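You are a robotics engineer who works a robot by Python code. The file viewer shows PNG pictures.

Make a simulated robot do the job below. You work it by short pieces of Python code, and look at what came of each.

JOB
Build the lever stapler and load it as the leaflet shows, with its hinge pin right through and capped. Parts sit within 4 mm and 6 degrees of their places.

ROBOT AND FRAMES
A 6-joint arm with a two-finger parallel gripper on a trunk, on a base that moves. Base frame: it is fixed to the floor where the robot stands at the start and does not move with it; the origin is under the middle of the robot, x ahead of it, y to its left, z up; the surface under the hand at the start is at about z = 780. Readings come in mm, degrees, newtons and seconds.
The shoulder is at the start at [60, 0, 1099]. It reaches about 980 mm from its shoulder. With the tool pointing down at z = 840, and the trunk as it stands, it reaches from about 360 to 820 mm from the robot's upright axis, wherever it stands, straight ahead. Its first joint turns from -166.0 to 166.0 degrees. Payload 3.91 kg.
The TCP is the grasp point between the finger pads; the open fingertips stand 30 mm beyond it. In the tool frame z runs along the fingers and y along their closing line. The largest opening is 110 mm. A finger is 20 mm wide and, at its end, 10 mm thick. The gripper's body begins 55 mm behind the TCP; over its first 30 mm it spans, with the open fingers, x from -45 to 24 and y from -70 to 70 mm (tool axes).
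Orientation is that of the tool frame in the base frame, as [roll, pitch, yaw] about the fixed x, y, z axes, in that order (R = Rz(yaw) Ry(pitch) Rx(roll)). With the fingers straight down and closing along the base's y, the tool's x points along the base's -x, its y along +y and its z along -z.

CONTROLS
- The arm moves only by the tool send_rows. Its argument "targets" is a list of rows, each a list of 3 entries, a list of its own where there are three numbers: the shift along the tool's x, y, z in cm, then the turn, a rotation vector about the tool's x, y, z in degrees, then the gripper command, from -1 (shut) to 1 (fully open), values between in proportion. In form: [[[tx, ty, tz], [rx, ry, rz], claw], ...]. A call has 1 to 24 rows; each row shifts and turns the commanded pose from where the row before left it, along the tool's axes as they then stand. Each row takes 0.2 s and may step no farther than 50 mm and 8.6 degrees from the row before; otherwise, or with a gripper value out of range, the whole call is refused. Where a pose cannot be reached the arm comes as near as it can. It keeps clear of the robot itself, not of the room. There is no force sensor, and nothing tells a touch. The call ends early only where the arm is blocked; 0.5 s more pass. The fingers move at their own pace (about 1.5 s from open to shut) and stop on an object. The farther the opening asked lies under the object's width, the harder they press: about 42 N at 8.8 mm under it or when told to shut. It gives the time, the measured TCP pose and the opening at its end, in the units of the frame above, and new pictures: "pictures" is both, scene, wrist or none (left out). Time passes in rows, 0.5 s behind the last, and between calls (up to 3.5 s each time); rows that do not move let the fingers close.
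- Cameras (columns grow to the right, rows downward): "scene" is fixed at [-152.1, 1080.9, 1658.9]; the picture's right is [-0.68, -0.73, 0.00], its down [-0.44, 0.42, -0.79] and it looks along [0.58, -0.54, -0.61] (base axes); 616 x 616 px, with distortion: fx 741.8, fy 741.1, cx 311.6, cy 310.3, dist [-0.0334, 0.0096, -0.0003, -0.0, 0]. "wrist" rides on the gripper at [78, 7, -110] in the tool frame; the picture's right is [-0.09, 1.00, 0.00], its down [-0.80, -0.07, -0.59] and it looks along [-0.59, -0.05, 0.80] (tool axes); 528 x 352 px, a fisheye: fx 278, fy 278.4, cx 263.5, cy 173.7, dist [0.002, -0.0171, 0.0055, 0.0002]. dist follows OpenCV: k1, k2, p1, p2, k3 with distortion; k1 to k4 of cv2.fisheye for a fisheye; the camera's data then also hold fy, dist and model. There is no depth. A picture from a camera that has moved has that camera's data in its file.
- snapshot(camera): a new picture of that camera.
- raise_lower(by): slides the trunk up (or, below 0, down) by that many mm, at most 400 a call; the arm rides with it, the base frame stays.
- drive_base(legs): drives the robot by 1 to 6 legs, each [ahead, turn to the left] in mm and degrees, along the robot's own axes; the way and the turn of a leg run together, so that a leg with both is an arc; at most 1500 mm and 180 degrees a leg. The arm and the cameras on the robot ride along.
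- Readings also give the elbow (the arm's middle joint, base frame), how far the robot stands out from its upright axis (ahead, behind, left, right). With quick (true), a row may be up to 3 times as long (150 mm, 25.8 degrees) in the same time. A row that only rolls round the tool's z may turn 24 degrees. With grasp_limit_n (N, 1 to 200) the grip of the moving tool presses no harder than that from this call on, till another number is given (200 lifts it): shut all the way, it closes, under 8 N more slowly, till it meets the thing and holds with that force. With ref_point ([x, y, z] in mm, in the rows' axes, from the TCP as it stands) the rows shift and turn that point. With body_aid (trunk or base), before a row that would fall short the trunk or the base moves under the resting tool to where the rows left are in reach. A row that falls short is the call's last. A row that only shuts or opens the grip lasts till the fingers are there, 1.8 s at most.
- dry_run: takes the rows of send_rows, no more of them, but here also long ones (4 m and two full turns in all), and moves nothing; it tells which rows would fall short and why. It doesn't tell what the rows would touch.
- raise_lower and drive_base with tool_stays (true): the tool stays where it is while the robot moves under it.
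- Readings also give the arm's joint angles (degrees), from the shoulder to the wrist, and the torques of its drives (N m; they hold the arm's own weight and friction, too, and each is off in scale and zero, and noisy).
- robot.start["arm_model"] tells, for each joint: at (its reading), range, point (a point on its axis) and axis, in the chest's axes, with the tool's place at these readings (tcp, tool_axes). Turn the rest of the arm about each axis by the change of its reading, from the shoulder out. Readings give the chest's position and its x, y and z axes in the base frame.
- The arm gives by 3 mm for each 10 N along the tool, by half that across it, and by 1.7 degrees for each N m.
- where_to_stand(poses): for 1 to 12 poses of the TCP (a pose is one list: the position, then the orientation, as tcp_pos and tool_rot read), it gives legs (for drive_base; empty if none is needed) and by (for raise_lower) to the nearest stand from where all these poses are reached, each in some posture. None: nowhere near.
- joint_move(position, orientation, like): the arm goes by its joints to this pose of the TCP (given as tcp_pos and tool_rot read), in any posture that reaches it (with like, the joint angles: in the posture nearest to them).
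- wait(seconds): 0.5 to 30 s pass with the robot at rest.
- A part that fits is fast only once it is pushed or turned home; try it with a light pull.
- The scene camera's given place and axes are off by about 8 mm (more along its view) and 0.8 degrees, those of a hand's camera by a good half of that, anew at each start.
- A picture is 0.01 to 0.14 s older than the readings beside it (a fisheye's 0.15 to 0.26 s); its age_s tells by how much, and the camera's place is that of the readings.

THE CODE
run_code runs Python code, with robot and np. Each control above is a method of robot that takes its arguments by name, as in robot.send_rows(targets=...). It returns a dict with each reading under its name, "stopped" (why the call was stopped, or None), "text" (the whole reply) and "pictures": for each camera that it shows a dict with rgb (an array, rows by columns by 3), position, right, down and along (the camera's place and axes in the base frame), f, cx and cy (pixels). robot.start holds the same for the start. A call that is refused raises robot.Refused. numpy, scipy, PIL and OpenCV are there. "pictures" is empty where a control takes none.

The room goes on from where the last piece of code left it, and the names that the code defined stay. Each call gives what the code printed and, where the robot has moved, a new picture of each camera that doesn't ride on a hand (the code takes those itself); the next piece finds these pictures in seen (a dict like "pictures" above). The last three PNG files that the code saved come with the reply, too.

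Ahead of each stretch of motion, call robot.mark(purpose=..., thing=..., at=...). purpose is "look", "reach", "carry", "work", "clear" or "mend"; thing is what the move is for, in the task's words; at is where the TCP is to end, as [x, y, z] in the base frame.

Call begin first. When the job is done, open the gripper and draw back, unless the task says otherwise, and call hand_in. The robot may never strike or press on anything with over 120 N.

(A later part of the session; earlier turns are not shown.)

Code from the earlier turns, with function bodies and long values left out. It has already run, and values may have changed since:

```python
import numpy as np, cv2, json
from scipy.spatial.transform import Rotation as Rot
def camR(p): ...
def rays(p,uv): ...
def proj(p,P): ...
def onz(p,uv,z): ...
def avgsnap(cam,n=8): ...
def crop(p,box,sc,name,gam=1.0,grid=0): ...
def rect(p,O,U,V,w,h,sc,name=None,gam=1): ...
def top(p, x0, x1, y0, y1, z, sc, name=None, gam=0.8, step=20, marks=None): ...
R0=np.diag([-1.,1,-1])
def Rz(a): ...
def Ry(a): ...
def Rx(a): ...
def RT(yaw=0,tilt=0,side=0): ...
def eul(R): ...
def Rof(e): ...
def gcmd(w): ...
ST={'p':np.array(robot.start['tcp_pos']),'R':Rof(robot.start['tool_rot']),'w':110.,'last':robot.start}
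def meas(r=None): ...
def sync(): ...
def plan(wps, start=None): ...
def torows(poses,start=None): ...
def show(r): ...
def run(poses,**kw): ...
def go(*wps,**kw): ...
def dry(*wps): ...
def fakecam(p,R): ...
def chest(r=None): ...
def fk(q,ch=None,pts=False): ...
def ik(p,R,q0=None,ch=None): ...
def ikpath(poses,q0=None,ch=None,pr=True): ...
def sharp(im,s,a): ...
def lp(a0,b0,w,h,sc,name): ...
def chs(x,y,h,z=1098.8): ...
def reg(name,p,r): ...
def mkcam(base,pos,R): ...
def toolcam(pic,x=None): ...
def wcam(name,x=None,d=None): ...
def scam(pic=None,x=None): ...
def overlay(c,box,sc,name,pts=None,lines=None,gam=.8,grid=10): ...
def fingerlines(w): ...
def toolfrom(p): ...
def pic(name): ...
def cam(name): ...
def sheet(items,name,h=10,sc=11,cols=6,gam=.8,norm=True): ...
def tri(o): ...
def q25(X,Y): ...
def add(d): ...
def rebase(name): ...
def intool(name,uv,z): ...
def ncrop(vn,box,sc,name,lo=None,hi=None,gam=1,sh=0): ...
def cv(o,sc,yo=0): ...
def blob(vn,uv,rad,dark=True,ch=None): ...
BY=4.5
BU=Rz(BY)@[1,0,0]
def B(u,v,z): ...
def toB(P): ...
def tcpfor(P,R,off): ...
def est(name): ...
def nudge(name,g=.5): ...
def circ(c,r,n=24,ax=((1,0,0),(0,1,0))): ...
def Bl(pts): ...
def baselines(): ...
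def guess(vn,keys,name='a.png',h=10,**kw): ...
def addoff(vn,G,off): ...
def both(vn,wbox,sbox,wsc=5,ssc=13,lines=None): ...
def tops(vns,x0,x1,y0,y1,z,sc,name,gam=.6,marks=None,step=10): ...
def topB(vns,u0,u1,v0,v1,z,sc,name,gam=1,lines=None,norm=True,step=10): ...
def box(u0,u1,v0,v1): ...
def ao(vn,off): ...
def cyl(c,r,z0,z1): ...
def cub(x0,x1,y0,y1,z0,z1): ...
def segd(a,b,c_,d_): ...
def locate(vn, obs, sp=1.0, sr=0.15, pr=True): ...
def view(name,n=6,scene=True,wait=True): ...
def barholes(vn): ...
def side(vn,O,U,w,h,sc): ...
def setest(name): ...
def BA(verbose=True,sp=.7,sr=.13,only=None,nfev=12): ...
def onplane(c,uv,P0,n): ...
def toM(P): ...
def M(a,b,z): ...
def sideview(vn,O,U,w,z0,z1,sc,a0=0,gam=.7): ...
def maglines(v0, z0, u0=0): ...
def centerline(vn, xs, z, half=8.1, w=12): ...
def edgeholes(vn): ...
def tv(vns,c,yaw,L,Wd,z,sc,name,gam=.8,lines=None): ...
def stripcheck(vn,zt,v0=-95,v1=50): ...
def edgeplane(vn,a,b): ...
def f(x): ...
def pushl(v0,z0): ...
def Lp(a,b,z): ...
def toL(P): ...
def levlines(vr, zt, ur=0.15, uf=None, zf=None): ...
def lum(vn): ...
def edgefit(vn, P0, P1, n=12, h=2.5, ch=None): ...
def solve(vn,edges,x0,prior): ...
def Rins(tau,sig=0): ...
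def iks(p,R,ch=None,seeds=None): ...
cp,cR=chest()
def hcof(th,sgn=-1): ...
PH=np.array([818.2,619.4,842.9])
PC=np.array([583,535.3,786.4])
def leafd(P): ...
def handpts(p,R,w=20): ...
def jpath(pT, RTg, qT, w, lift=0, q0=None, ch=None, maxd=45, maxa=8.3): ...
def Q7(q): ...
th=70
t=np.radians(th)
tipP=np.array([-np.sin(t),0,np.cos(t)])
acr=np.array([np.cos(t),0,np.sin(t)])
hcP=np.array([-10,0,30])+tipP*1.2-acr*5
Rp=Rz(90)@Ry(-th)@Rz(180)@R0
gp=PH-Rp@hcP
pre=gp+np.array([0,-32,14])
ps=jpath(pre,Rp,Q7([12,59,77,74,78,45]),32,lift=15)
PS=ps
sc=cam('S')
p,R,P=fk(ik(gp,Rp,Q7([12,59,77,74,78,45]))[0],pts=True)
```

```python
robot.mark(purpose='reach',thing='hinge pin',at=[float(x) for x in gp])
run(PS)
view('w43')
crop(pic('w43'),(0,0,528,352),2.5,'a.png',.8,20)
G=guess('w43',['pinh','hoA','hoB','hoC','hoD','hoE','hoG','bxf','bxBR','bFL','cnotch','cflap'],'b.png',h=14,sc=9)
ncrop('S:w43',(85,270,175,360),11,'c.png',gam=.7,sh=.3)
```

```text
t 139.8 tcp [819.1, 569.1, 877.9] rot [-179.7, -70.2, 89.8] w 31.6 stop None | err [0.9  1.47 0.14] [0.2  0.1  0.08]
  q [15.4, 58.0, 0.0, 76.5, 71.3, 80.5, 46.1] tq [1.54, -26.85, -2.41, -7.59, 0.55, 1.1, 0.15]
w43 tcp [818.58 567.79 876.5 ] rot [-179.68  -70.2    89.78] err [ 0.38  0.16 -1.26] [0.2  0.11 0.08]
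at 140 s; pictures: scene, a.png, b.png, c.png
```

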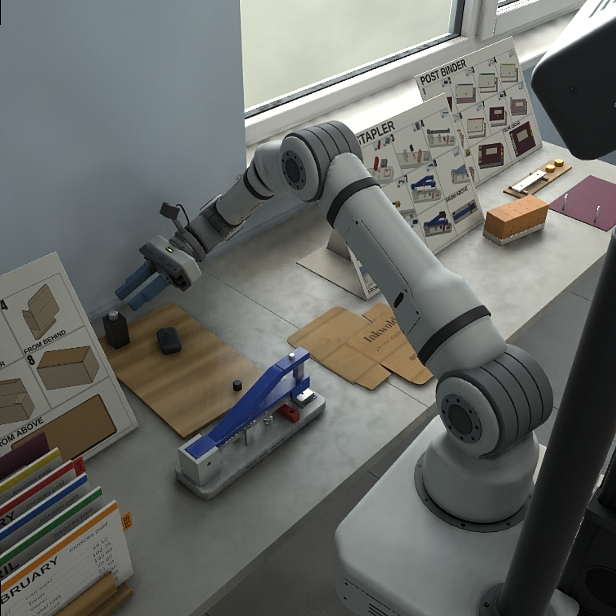

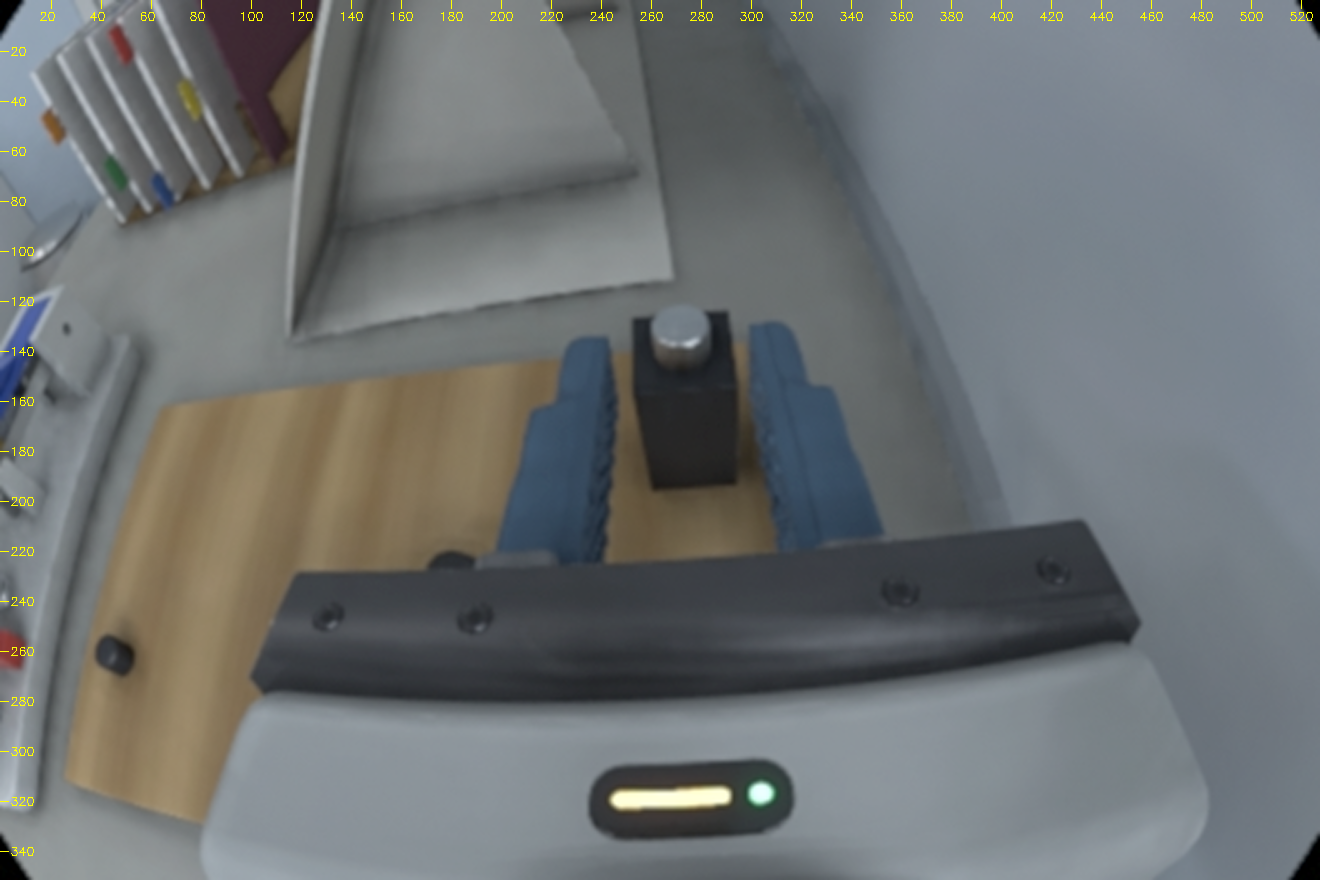

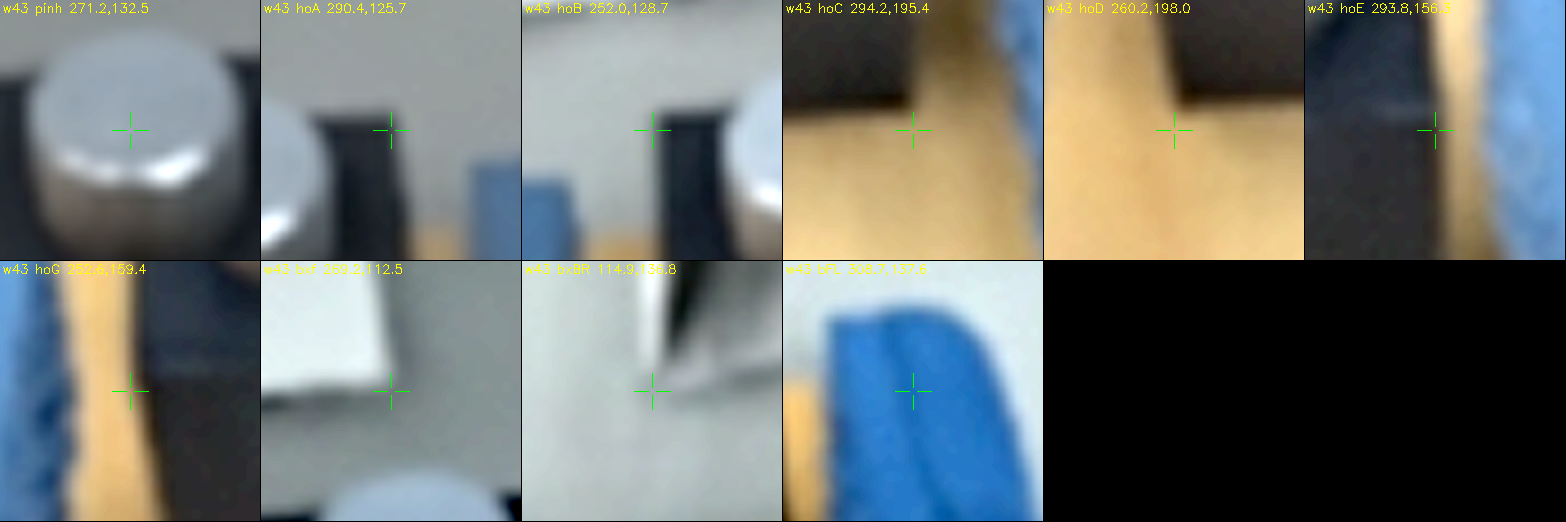

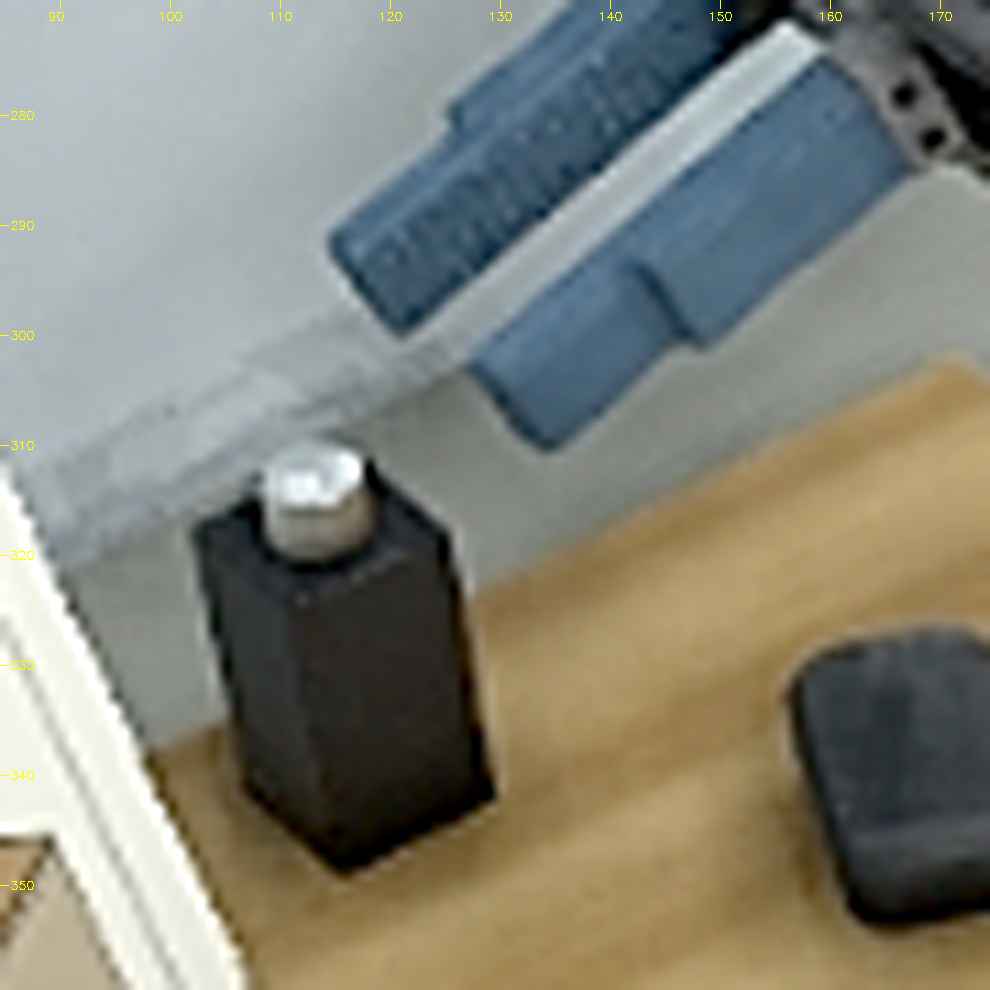

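```python
G2=guess('w43',['cap','bNR','bNL','hFF','hFR','hNR','hoF','st2'],'a.png',h=10,sc=11)
off={'pinh':(.4,-2.7),'hoA':(.4,-1.9),'hoB':(.7,-2),'hoC':(.1,-2.1),'hoD':(.5,-2.3),'hoE':(.4,-2.2),'hoG':(.4,-2.2),'bxf':(.2,-.8),'bxBR':(-.3,-1)}
obs=[(k,(G[k][0]+o[0],G[k][1]+o[1])) for k,o in off.items()]
locate('w43',obs,sp=1.5,sr=.25)
p,R=est('w43'); print(p,p-ST['p'],np.degrees(Rot.from_matrix(R@ST['R'].T).as_rotvec()))
def fing(p,R,w):
    L=[]
    for s in(-1,1):
        for y in(s*w/2,s*(w/2+10)):
            L.append([p+R@np.array(q) for q in[(-10,y,0),(-10,y,30),(10,y,30),(10,y,0)]])
    return L
overlay(cam('S:w43'),(95,275,165,355),13,'c.png',lines=fing(p,R,31.6)+cub(803.7,832.7,604.7,633.7,786.5,842.9)+cyl((818.2,619.4),8,842.9,852.6),gam=.6)
overlay(cam('w43'),(215,105,335,205),10,'b.png',lines=fing(p,R,31.6)+cub(803.7,832.7,604.7,633.7,786.5,842.9)+cyl((818.2,619.4),8,842.9,852.6),gam=.6)
```

```text
w43 d [-0.61 -1.66 -0.57  0.07 -0.11 -0.12] res [ 0.1  0.4 -0.1 -0.1 -0.3 -0.1  0.1  0.2 -0.1  0.5  0.1 -0.2  0.1 -0.2 -0.2 -0.4  0.4 -0.1] tcp B [334.26 -15.29 876.18] ST B [334.44 -13.85 877.76]
[818.13 566.19 876.18] [-0.07 -1.44 -1.58] [ 0.17 -0.02  0.06]
at 140 s; pictures: a.png, c.png, b.png
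```

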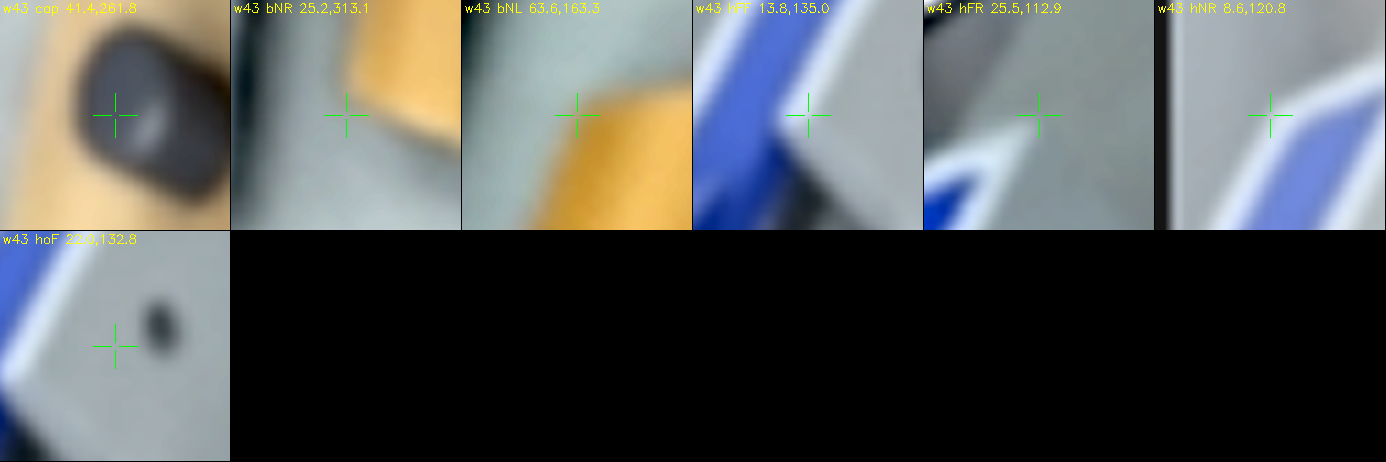

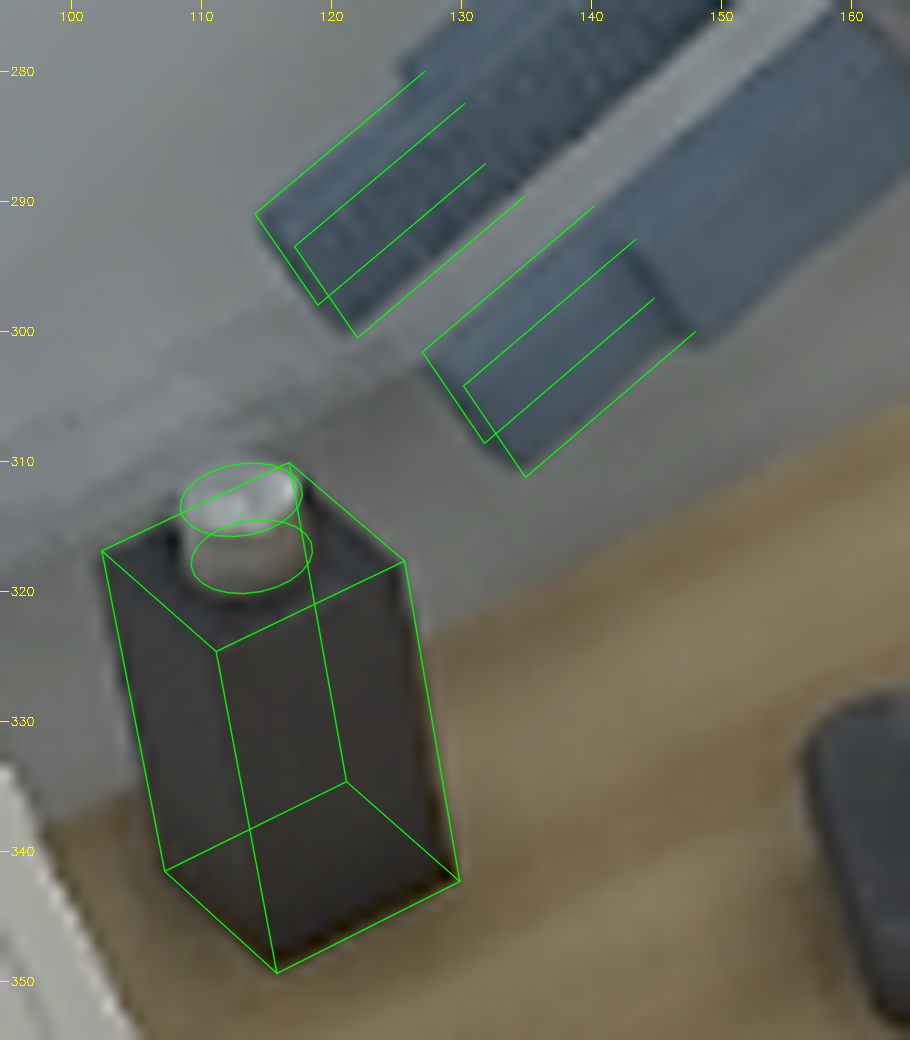

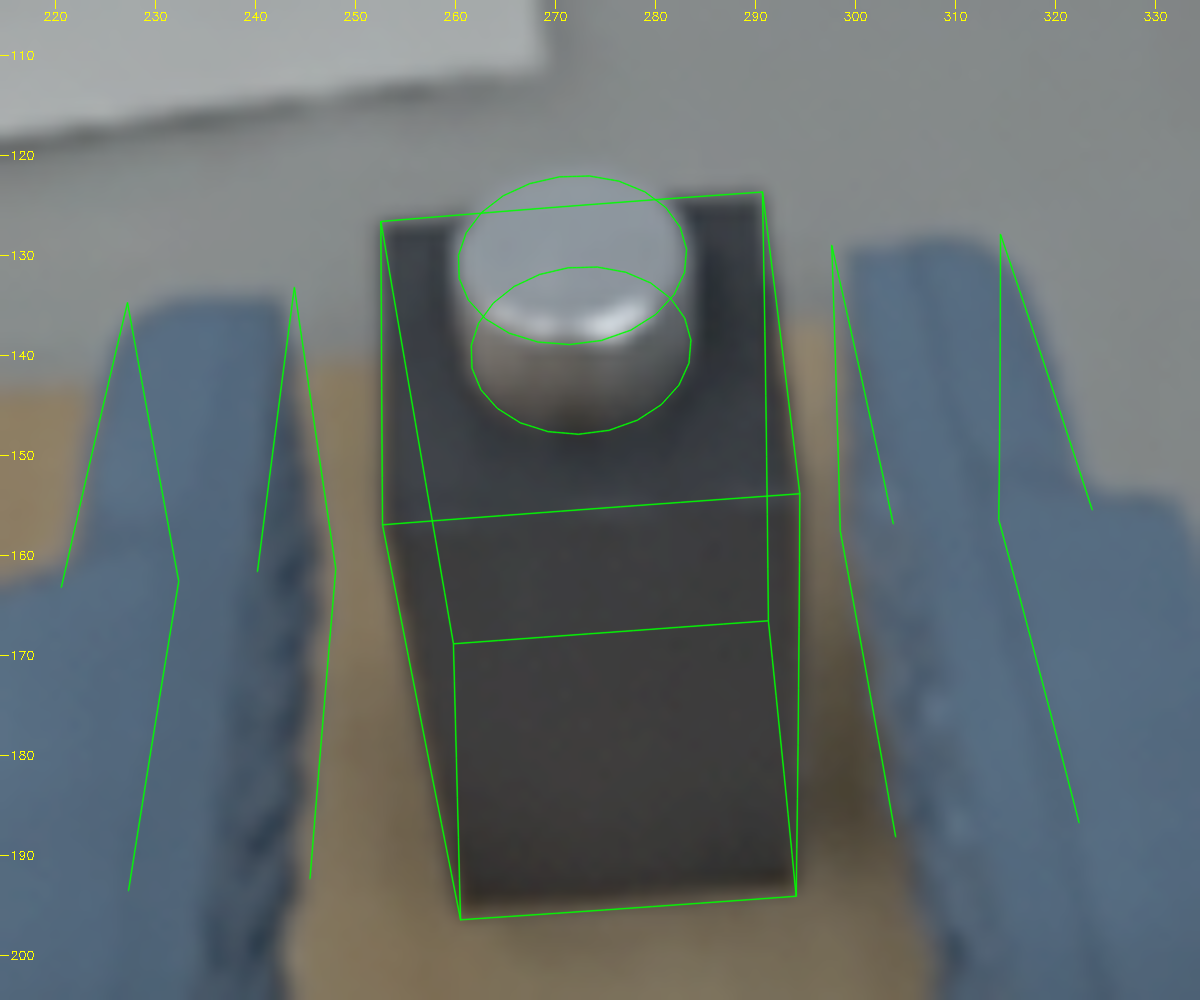

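```python
nudge('w43',.9)
go((gp+[0,-8,4],Rp,27,15),(gp,Rp,27,5))
view('w44')
G=guess('w44',['pinh','hoA','hoB','hoC','hoD','hoE','hoG','bxf','bxBR','cap','bNL','hFR'],'a.png',h=14,sc=9)
p,R=est('w44')
HL=cub(803.7,832.7,604.7,633.7,786.5,842.9)+cyl((818.2,619.4),8,842.9,852.6)
overlay(cam('S:w44'),(90,285,150,345),16,'c.png',lines=fing(p,R,27),gam=.6)
overlay(cam('w44'),(215,115,335,215),10,'b.png',lines=HL,gam=.6)
```

```text
t 141.3 tcp [817.1, 600.8, 862.6] rot [-179.7, -70.1, 90.1] w 26.6 stop None | err [-1.1   1.17 -1.16] [0.1  0.1  0.38]
  q [12.6, 58.9, 0.0, 77.2, 73.5, 78.2, 45.1] tq [0.96, -26.94, -2.39, -6.69, 0.61, 0.93, 0.06]
w44 tcp [817.66 599.17 864.31] rot [-179.87  -70.14   89.99] err [-0.54 -0.46  0.56] [0.14 0.04 0.12]
at 142 s; pictures: scene, a.png, c.png, b.png
```

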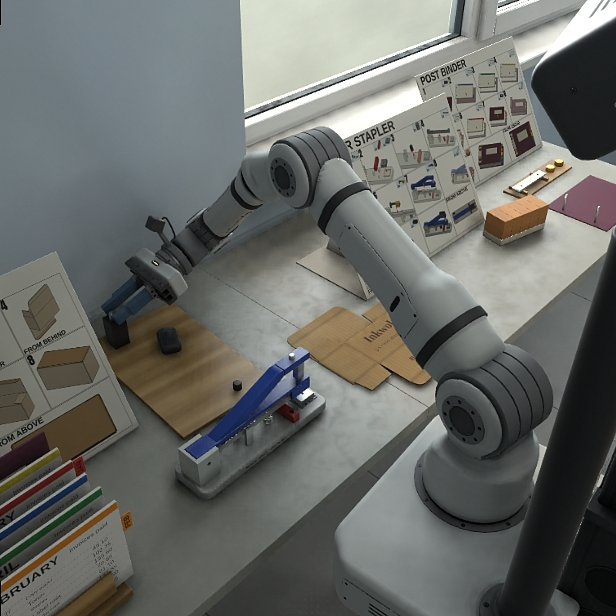

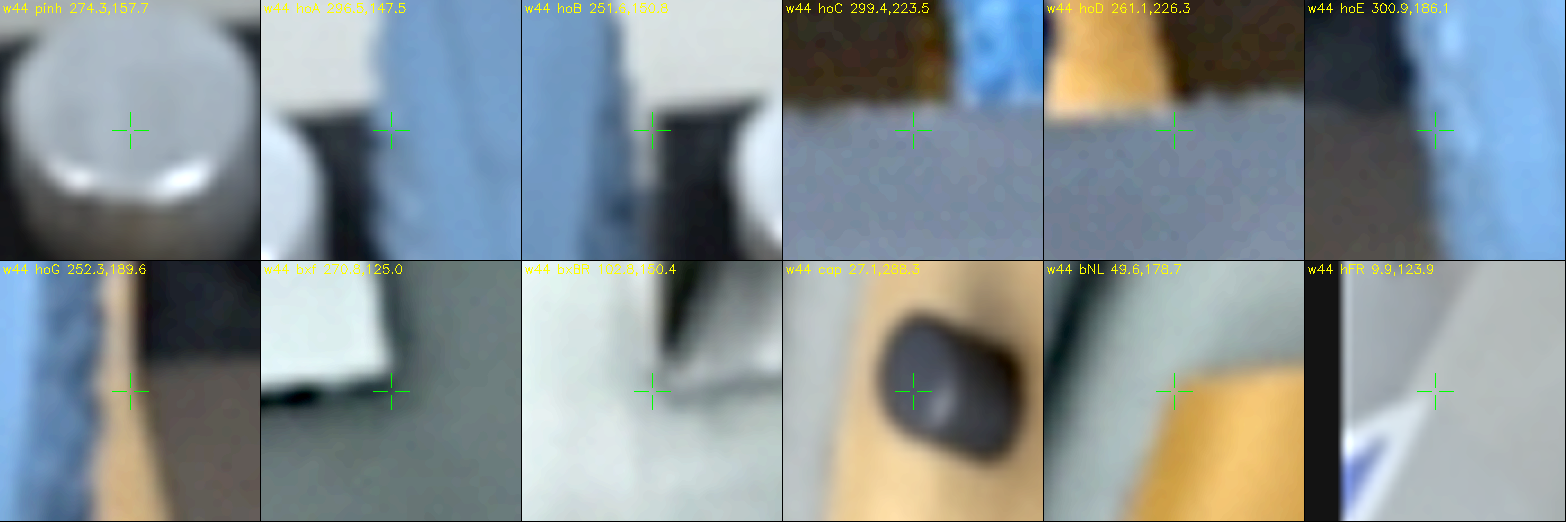

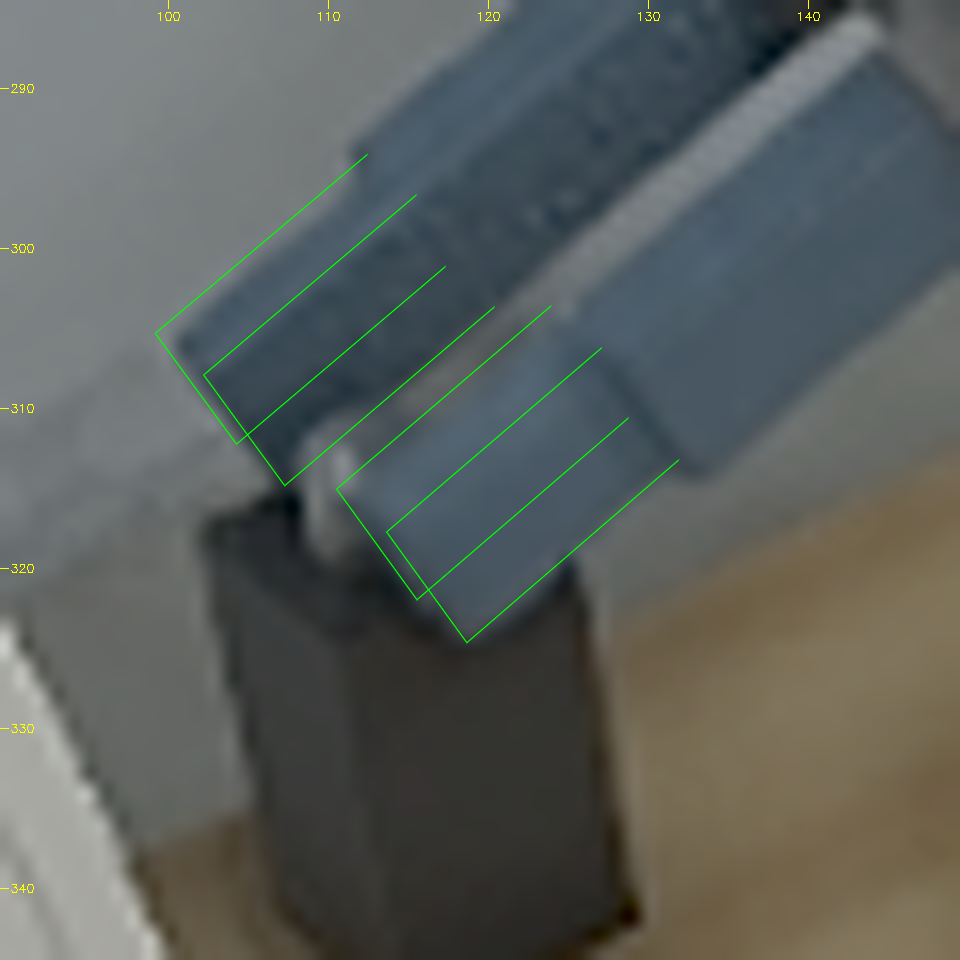

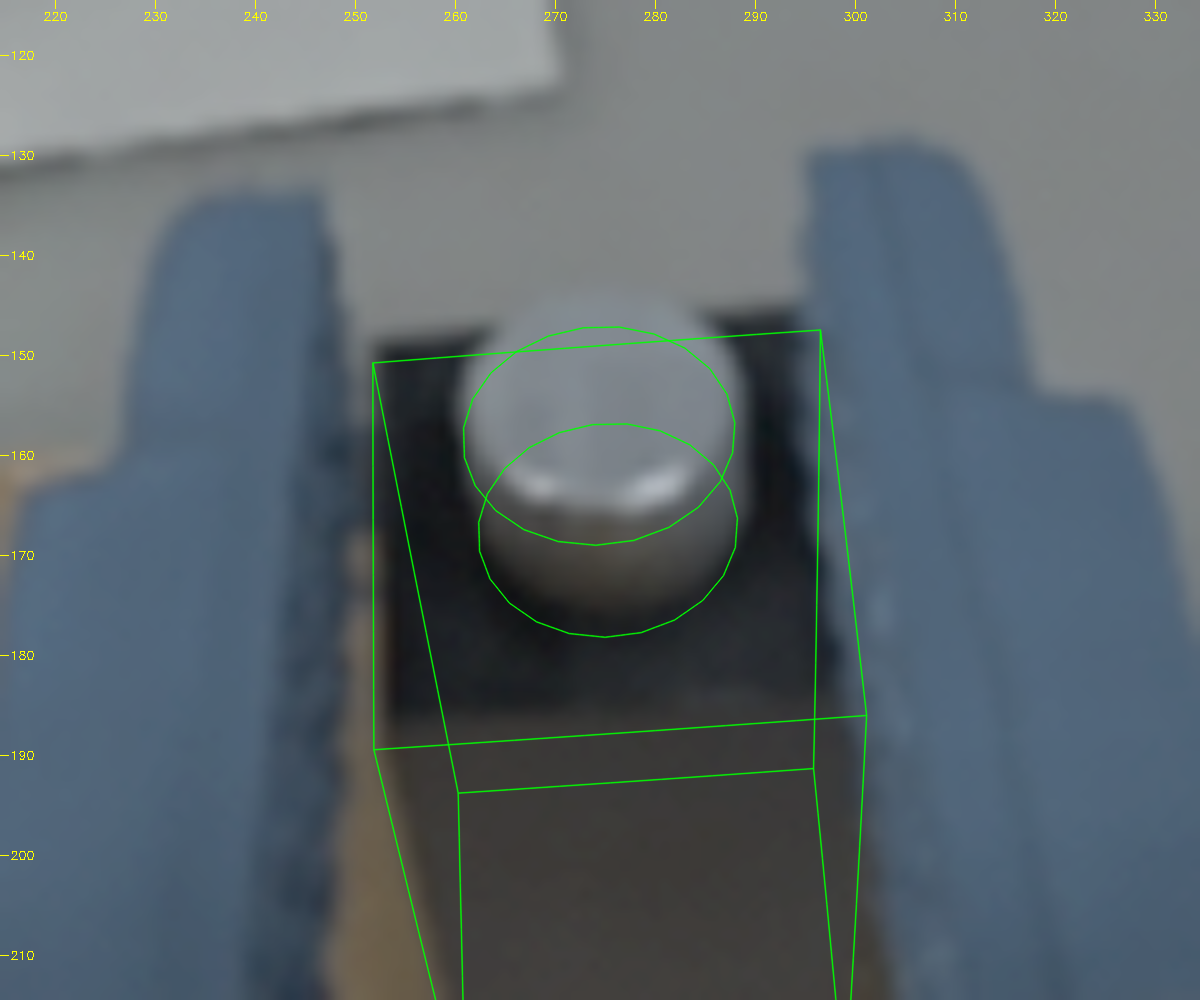

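```python
off={'pinh':(.2,-3),'hoB':(.4,-2),'hoG':(.6,-2.8),'bxf':(.2,-1.3),'bxBR':(0,-1.3),'cap':(.1,-1.8),'bNL':(.2,-1.2)}
obs=[(k,(G[k][0]+o[0],G[k][1]+o[1])) for k,o in off.items()]
locate('w44',obs,sp=1.5,sr=.25)
p,R=est('w44'); print(p,p-ST['p'],np.degrees(Rot.from_matrix(R@ST['R'].T).as_rotvec()))
print('corner',p+R@np.array([-10,0,30]),'head in tool',R.T@(PH-p),hcP, intool('w44',[(274.6,154.8)],(R.T@(PH+[0,0,9.7]-p))[2]))
```

```text
w44 d [-0.31 -1.66 -0.36  0.04 -0.05 -0.03] res [ 0.2  0.4 -0.1 -0.4 -0.2  0.  -0.1 -0.1  0.3  0.  -0.1  0.2  0.  -0.1] tcp B [335.72  16.78 863.1 ] ST B [336.95  18.05 863.76]
[817.07 598.27 863.1 ] [-1.13 -1.36 -0.66] [0.16 0.   0.17]
corner [816.99 623.1  843.51] head in tool [-11.83   1.2   26.73] [-12.84   0.    25.71] [[-2.47  1.16 23.43]]
at 142 s; pictures: none, as the robot has not moved
```

```python
nudge('w44',1)
go((gp+[0,-.3,-.3],Rp,27,5),(None,None,0),grasp_limit_n=42)
view('g9')
G=guess('g9',['pinh','hoB','hoG','bxf','bxBR','cap','bNL'],'a.png',h=14,sc=9)
overlay(cam('g9'),(215,115,335,215),10,'b.png',lines=HL,gam=.6)
ncrop('S:g9',(90,285,150,355),14,'c.png',gam=.6)
```

```text
t 142.7 tcp [817.9, 603.2, 866.3] rot [-179.6, -69.6, 89.7] w 14.4 stop None | err [-0.3   3.87  2.84] [-0.4   0.14  0.08]
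  q [12.3, 58.5, 0.0, 77.4, 73.5, 77.5, 45.5] tq [0.56, -26.45, -2.36, -7.15, 0.61, 1.0, 0.1]
g9 tcp [819.54 601.52 865.48] rot [-179.63  -69.73   89.52] err [1.34 2.19 2.02] [-0.27  0.13 -0.14]
at 143 s; pictures: scene, a.png, b.png, c.png
```

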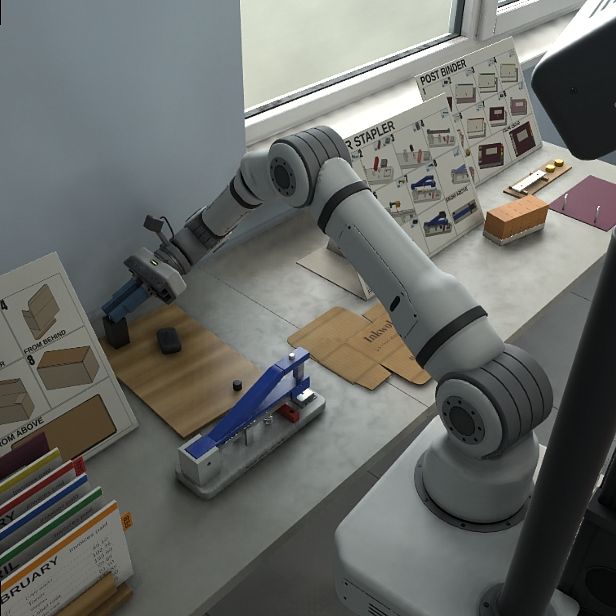

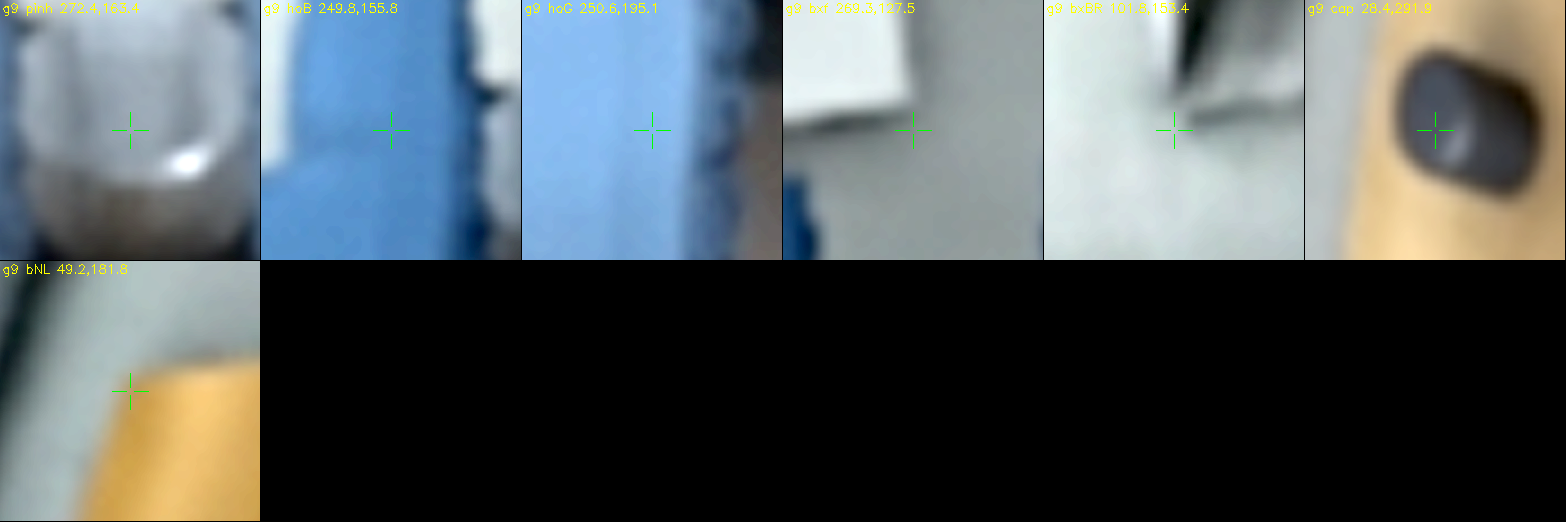

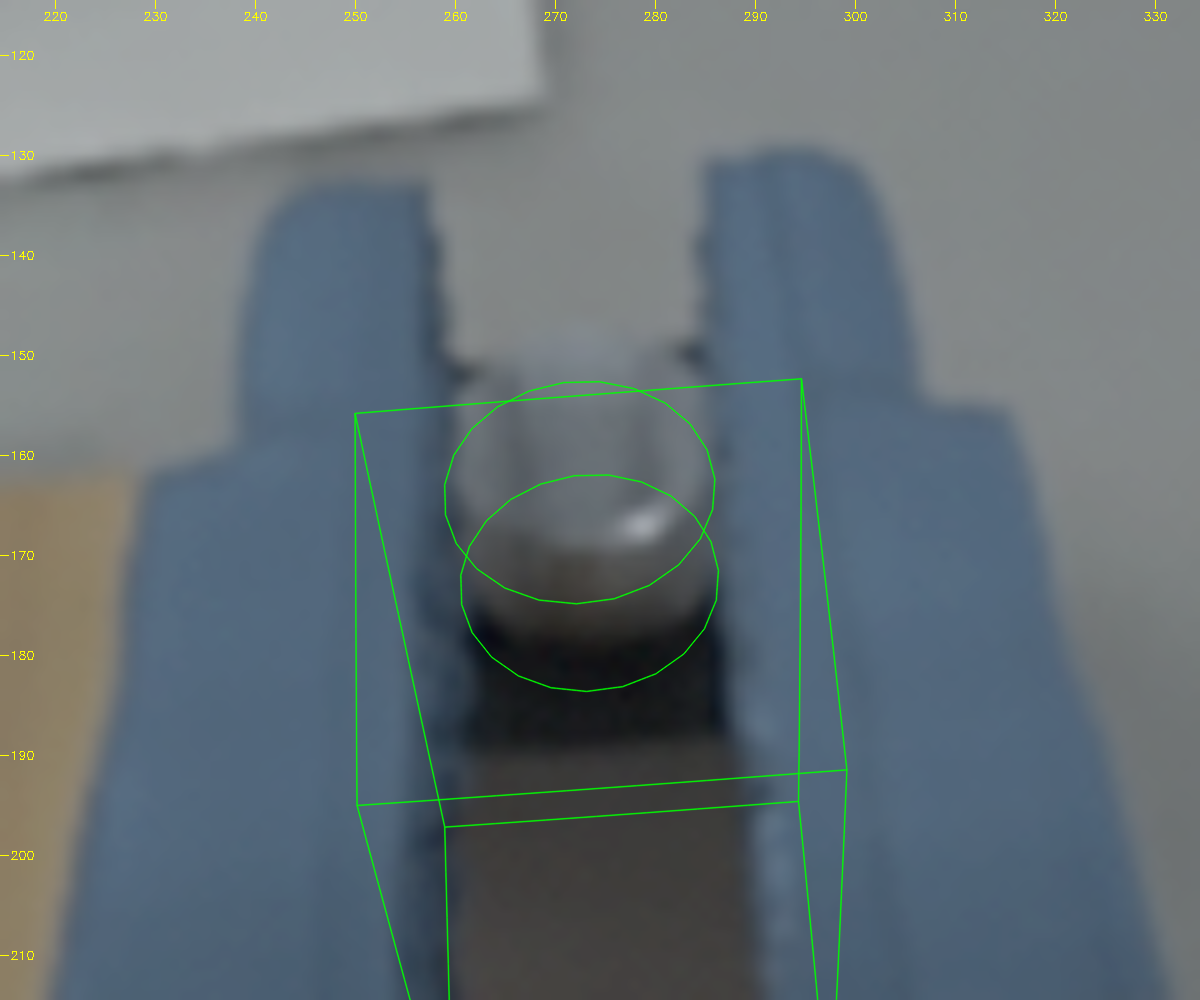

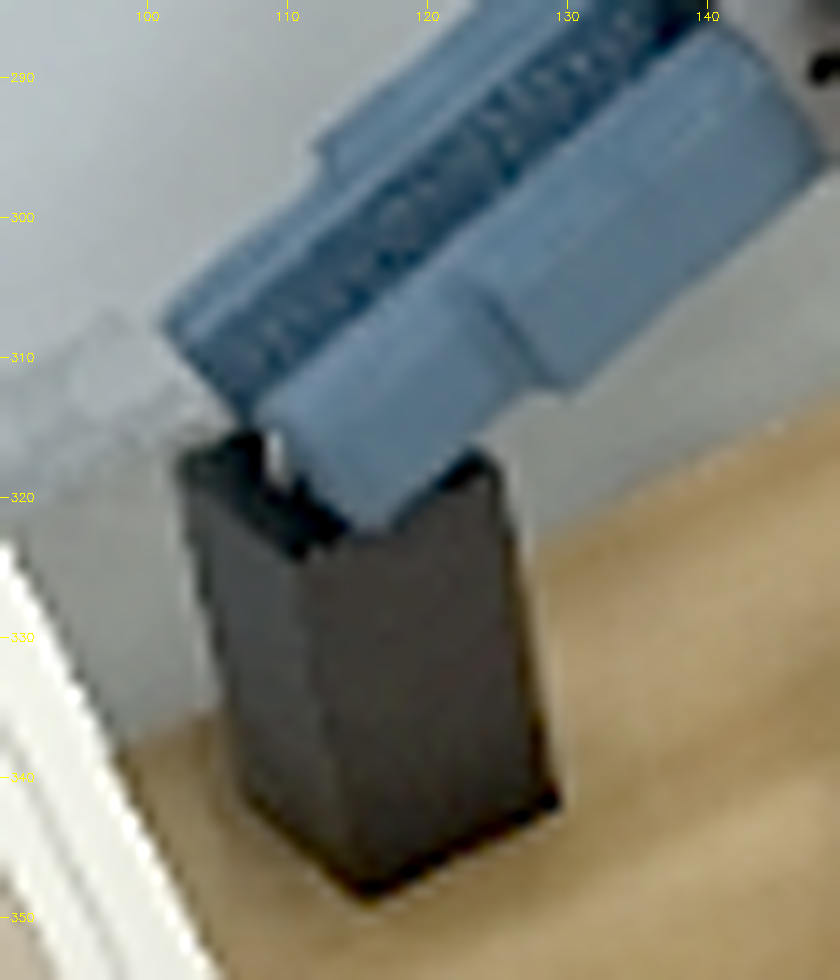

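```python
off={'pinh':(.1,-4.9),'bxf':(-.2,-2.2),'bxBR':(0,-2),'cap':(0,-2.2),'bNL':(-.3,-1.5)}
obs=[(k,(G[k][0]+o[0],G[k][1]+o[1])) for k,o in off.items()]+[(np.array([818.2,604.7,842.9]),(274.8,188.8))]
locate('g9',obs,sp=1.5,sr=.25)
p,R=est('g9'); print(p,p-ST['p'],np.degrees(Rot.from_matrix(R@ST['R'].T).as_rotvec()))
HC0=R.T@(PH-p); TD0=R.T@np.array([0,0,-1.]); print('corner',p+R@np.array([-10,0,30]),'head in tool',HC0,TD0)
robot.mark(purpose='carry',thing='hinge pin',at=[float(x) for x in B(-100,138.3,850)])
p0=ST['p'].copy()
go((p0+[0,0,12],None,None,6),(p0+[0,0,72],None,None,15))
view('w45')
crop(pic('w45'),(200,110,350,250),8,'a.png',.7,10)
ncrop('S:w45',(80,255,150,355),12,'c.png',gam=.7)
```

```text
g9 d [-0.29 -2.54 -1.05  0.05 -0.01 -0.16] res [-0.   0.4 -0.  -0.3  0.1  0.1 -0.3  0.1  0.3 -0.2 -0.  -0.1] tcp B [337.2   18.22 864.84] ST B [336.93  17.75 863.46]
[818.43 599.82 864.84] [0.23 0.49 1.38] [-0.28  0.12 -0.19]
corner [818.47 624.5  845.06] head in tool [-13.79  -0.25  25.97] [-0.94  0.    0.35]
t 144.9 tcp [819.1, 604.1, 938.2] rot [-179.6, -69.5, 89.7] w 14.4 stop None | err [0.9  4.77 2.74] [-0.5   0.14  0.08]
  q [12.2, 51.8, 0.0, 77.9, 72.3, 79.2, 51.5] tq [0.79, -26.17, -2.36, -7.65, 0.8, 1.09, 0.07]
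w45 tcp [818.96 603.34 937.3 ] rot [-179.47  -69.74   89.26] err [0.76 4.01 1.84] [-0.26  0.19 -0.24]
at 145 s; pictures: scene, a.png, c.png
```

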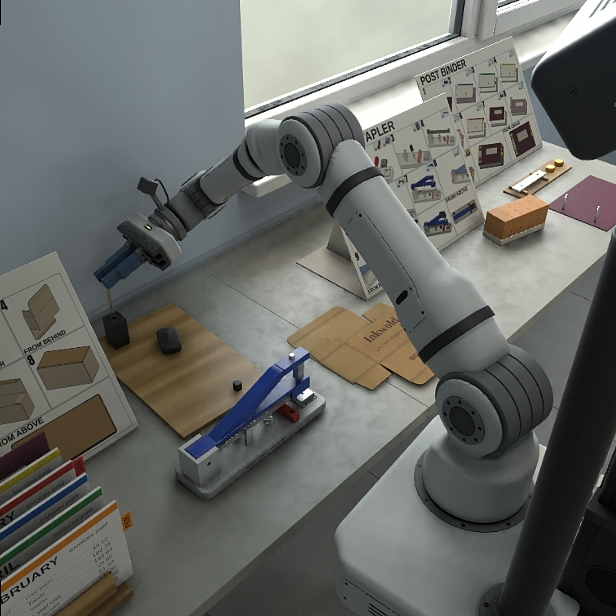

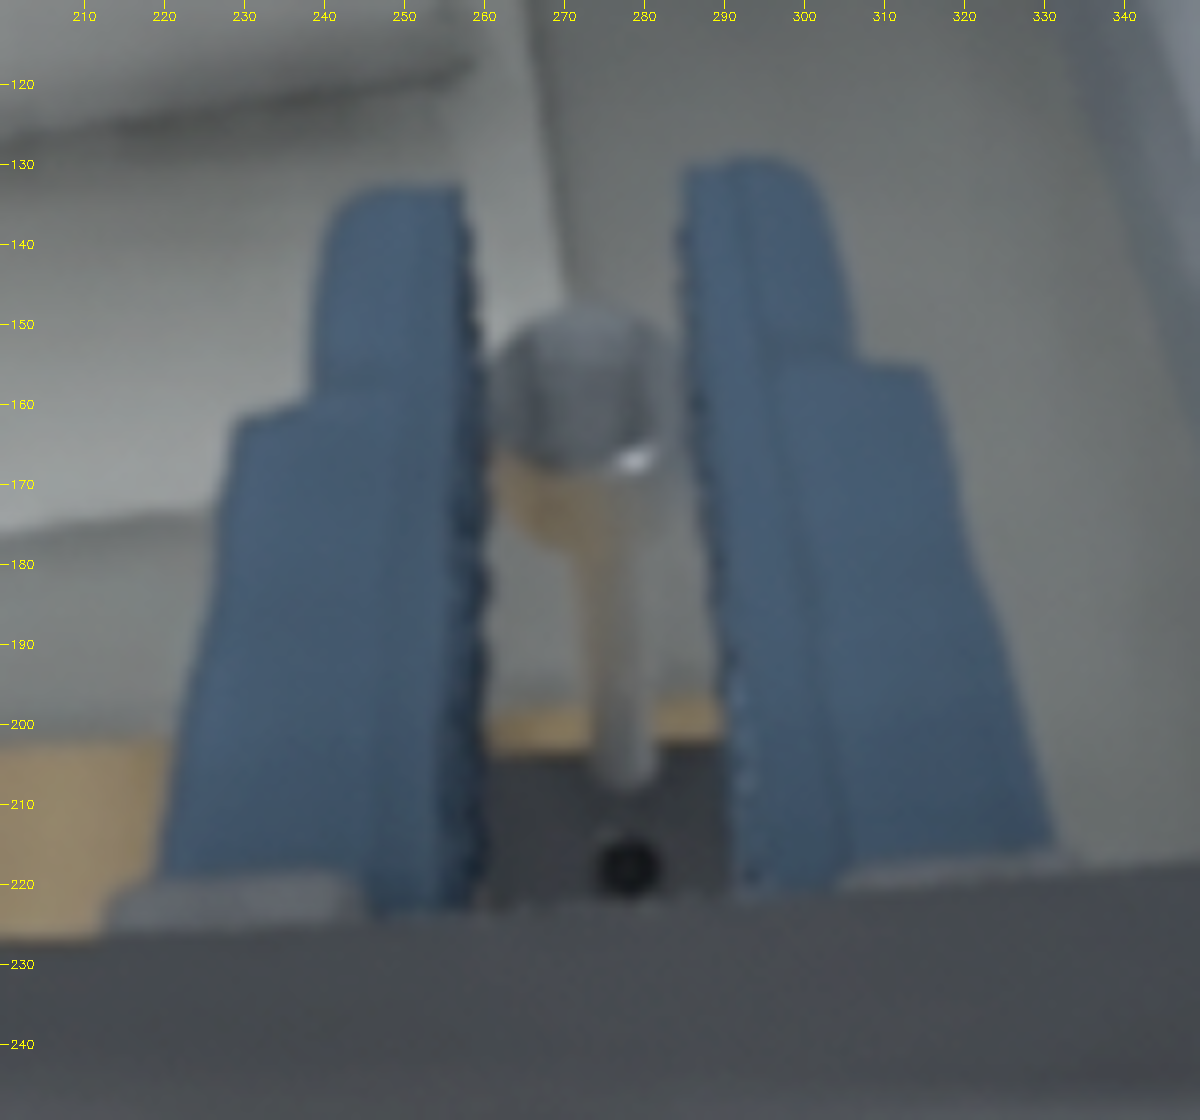

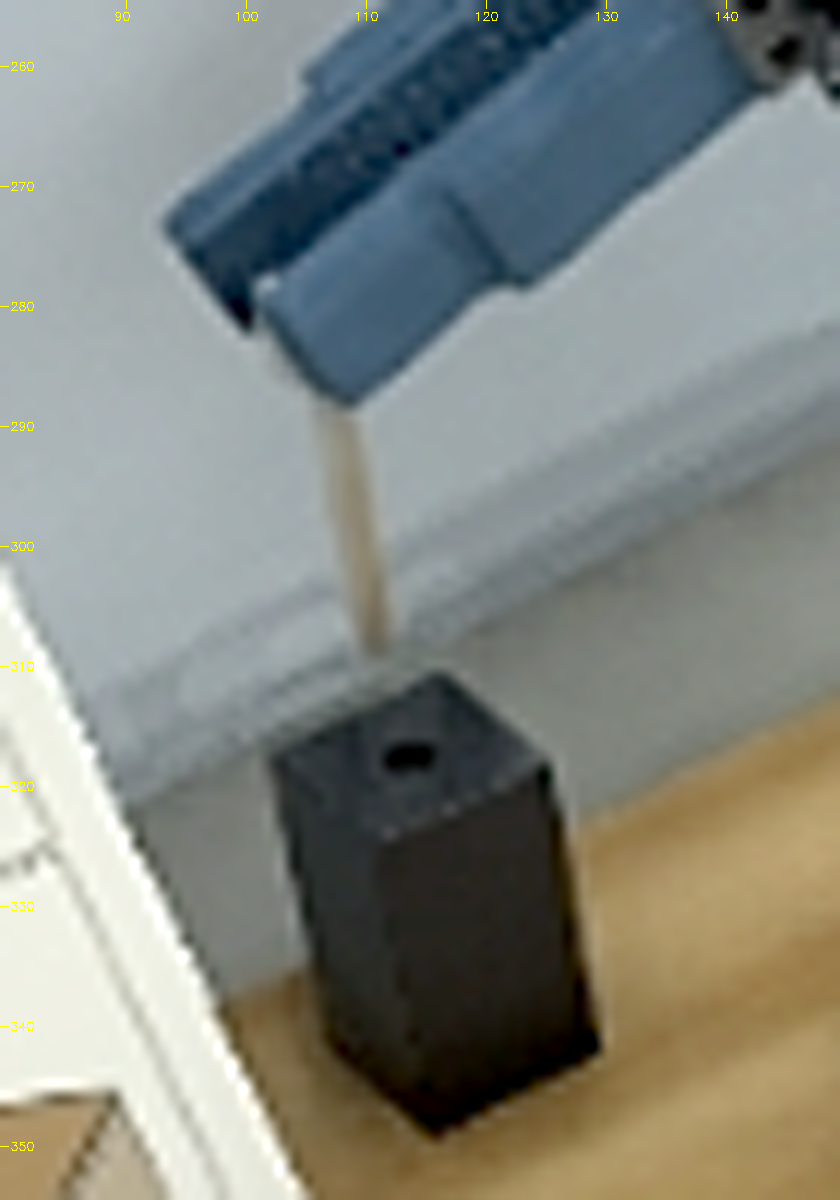

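```python
G=guess('w45',['bxf','bxBR','cap','bNL','hFR','hFF','bNR'],'a.png',h=10,sc=11)
print(onz(cam('S:w45'),(113.7,317.6),842.9))
ncrop('w45',(255,140,300,230),13,'b.png',gam=.8,sh=1)
ncrop('S:w45',(98,278,122,322),26,'c.png',gam=1,sh=0.5,lo=60)
```

```text
[[817.69 620.06 842.9 ]]
at 145 s; pictures: a.png, b.png, c.png
```

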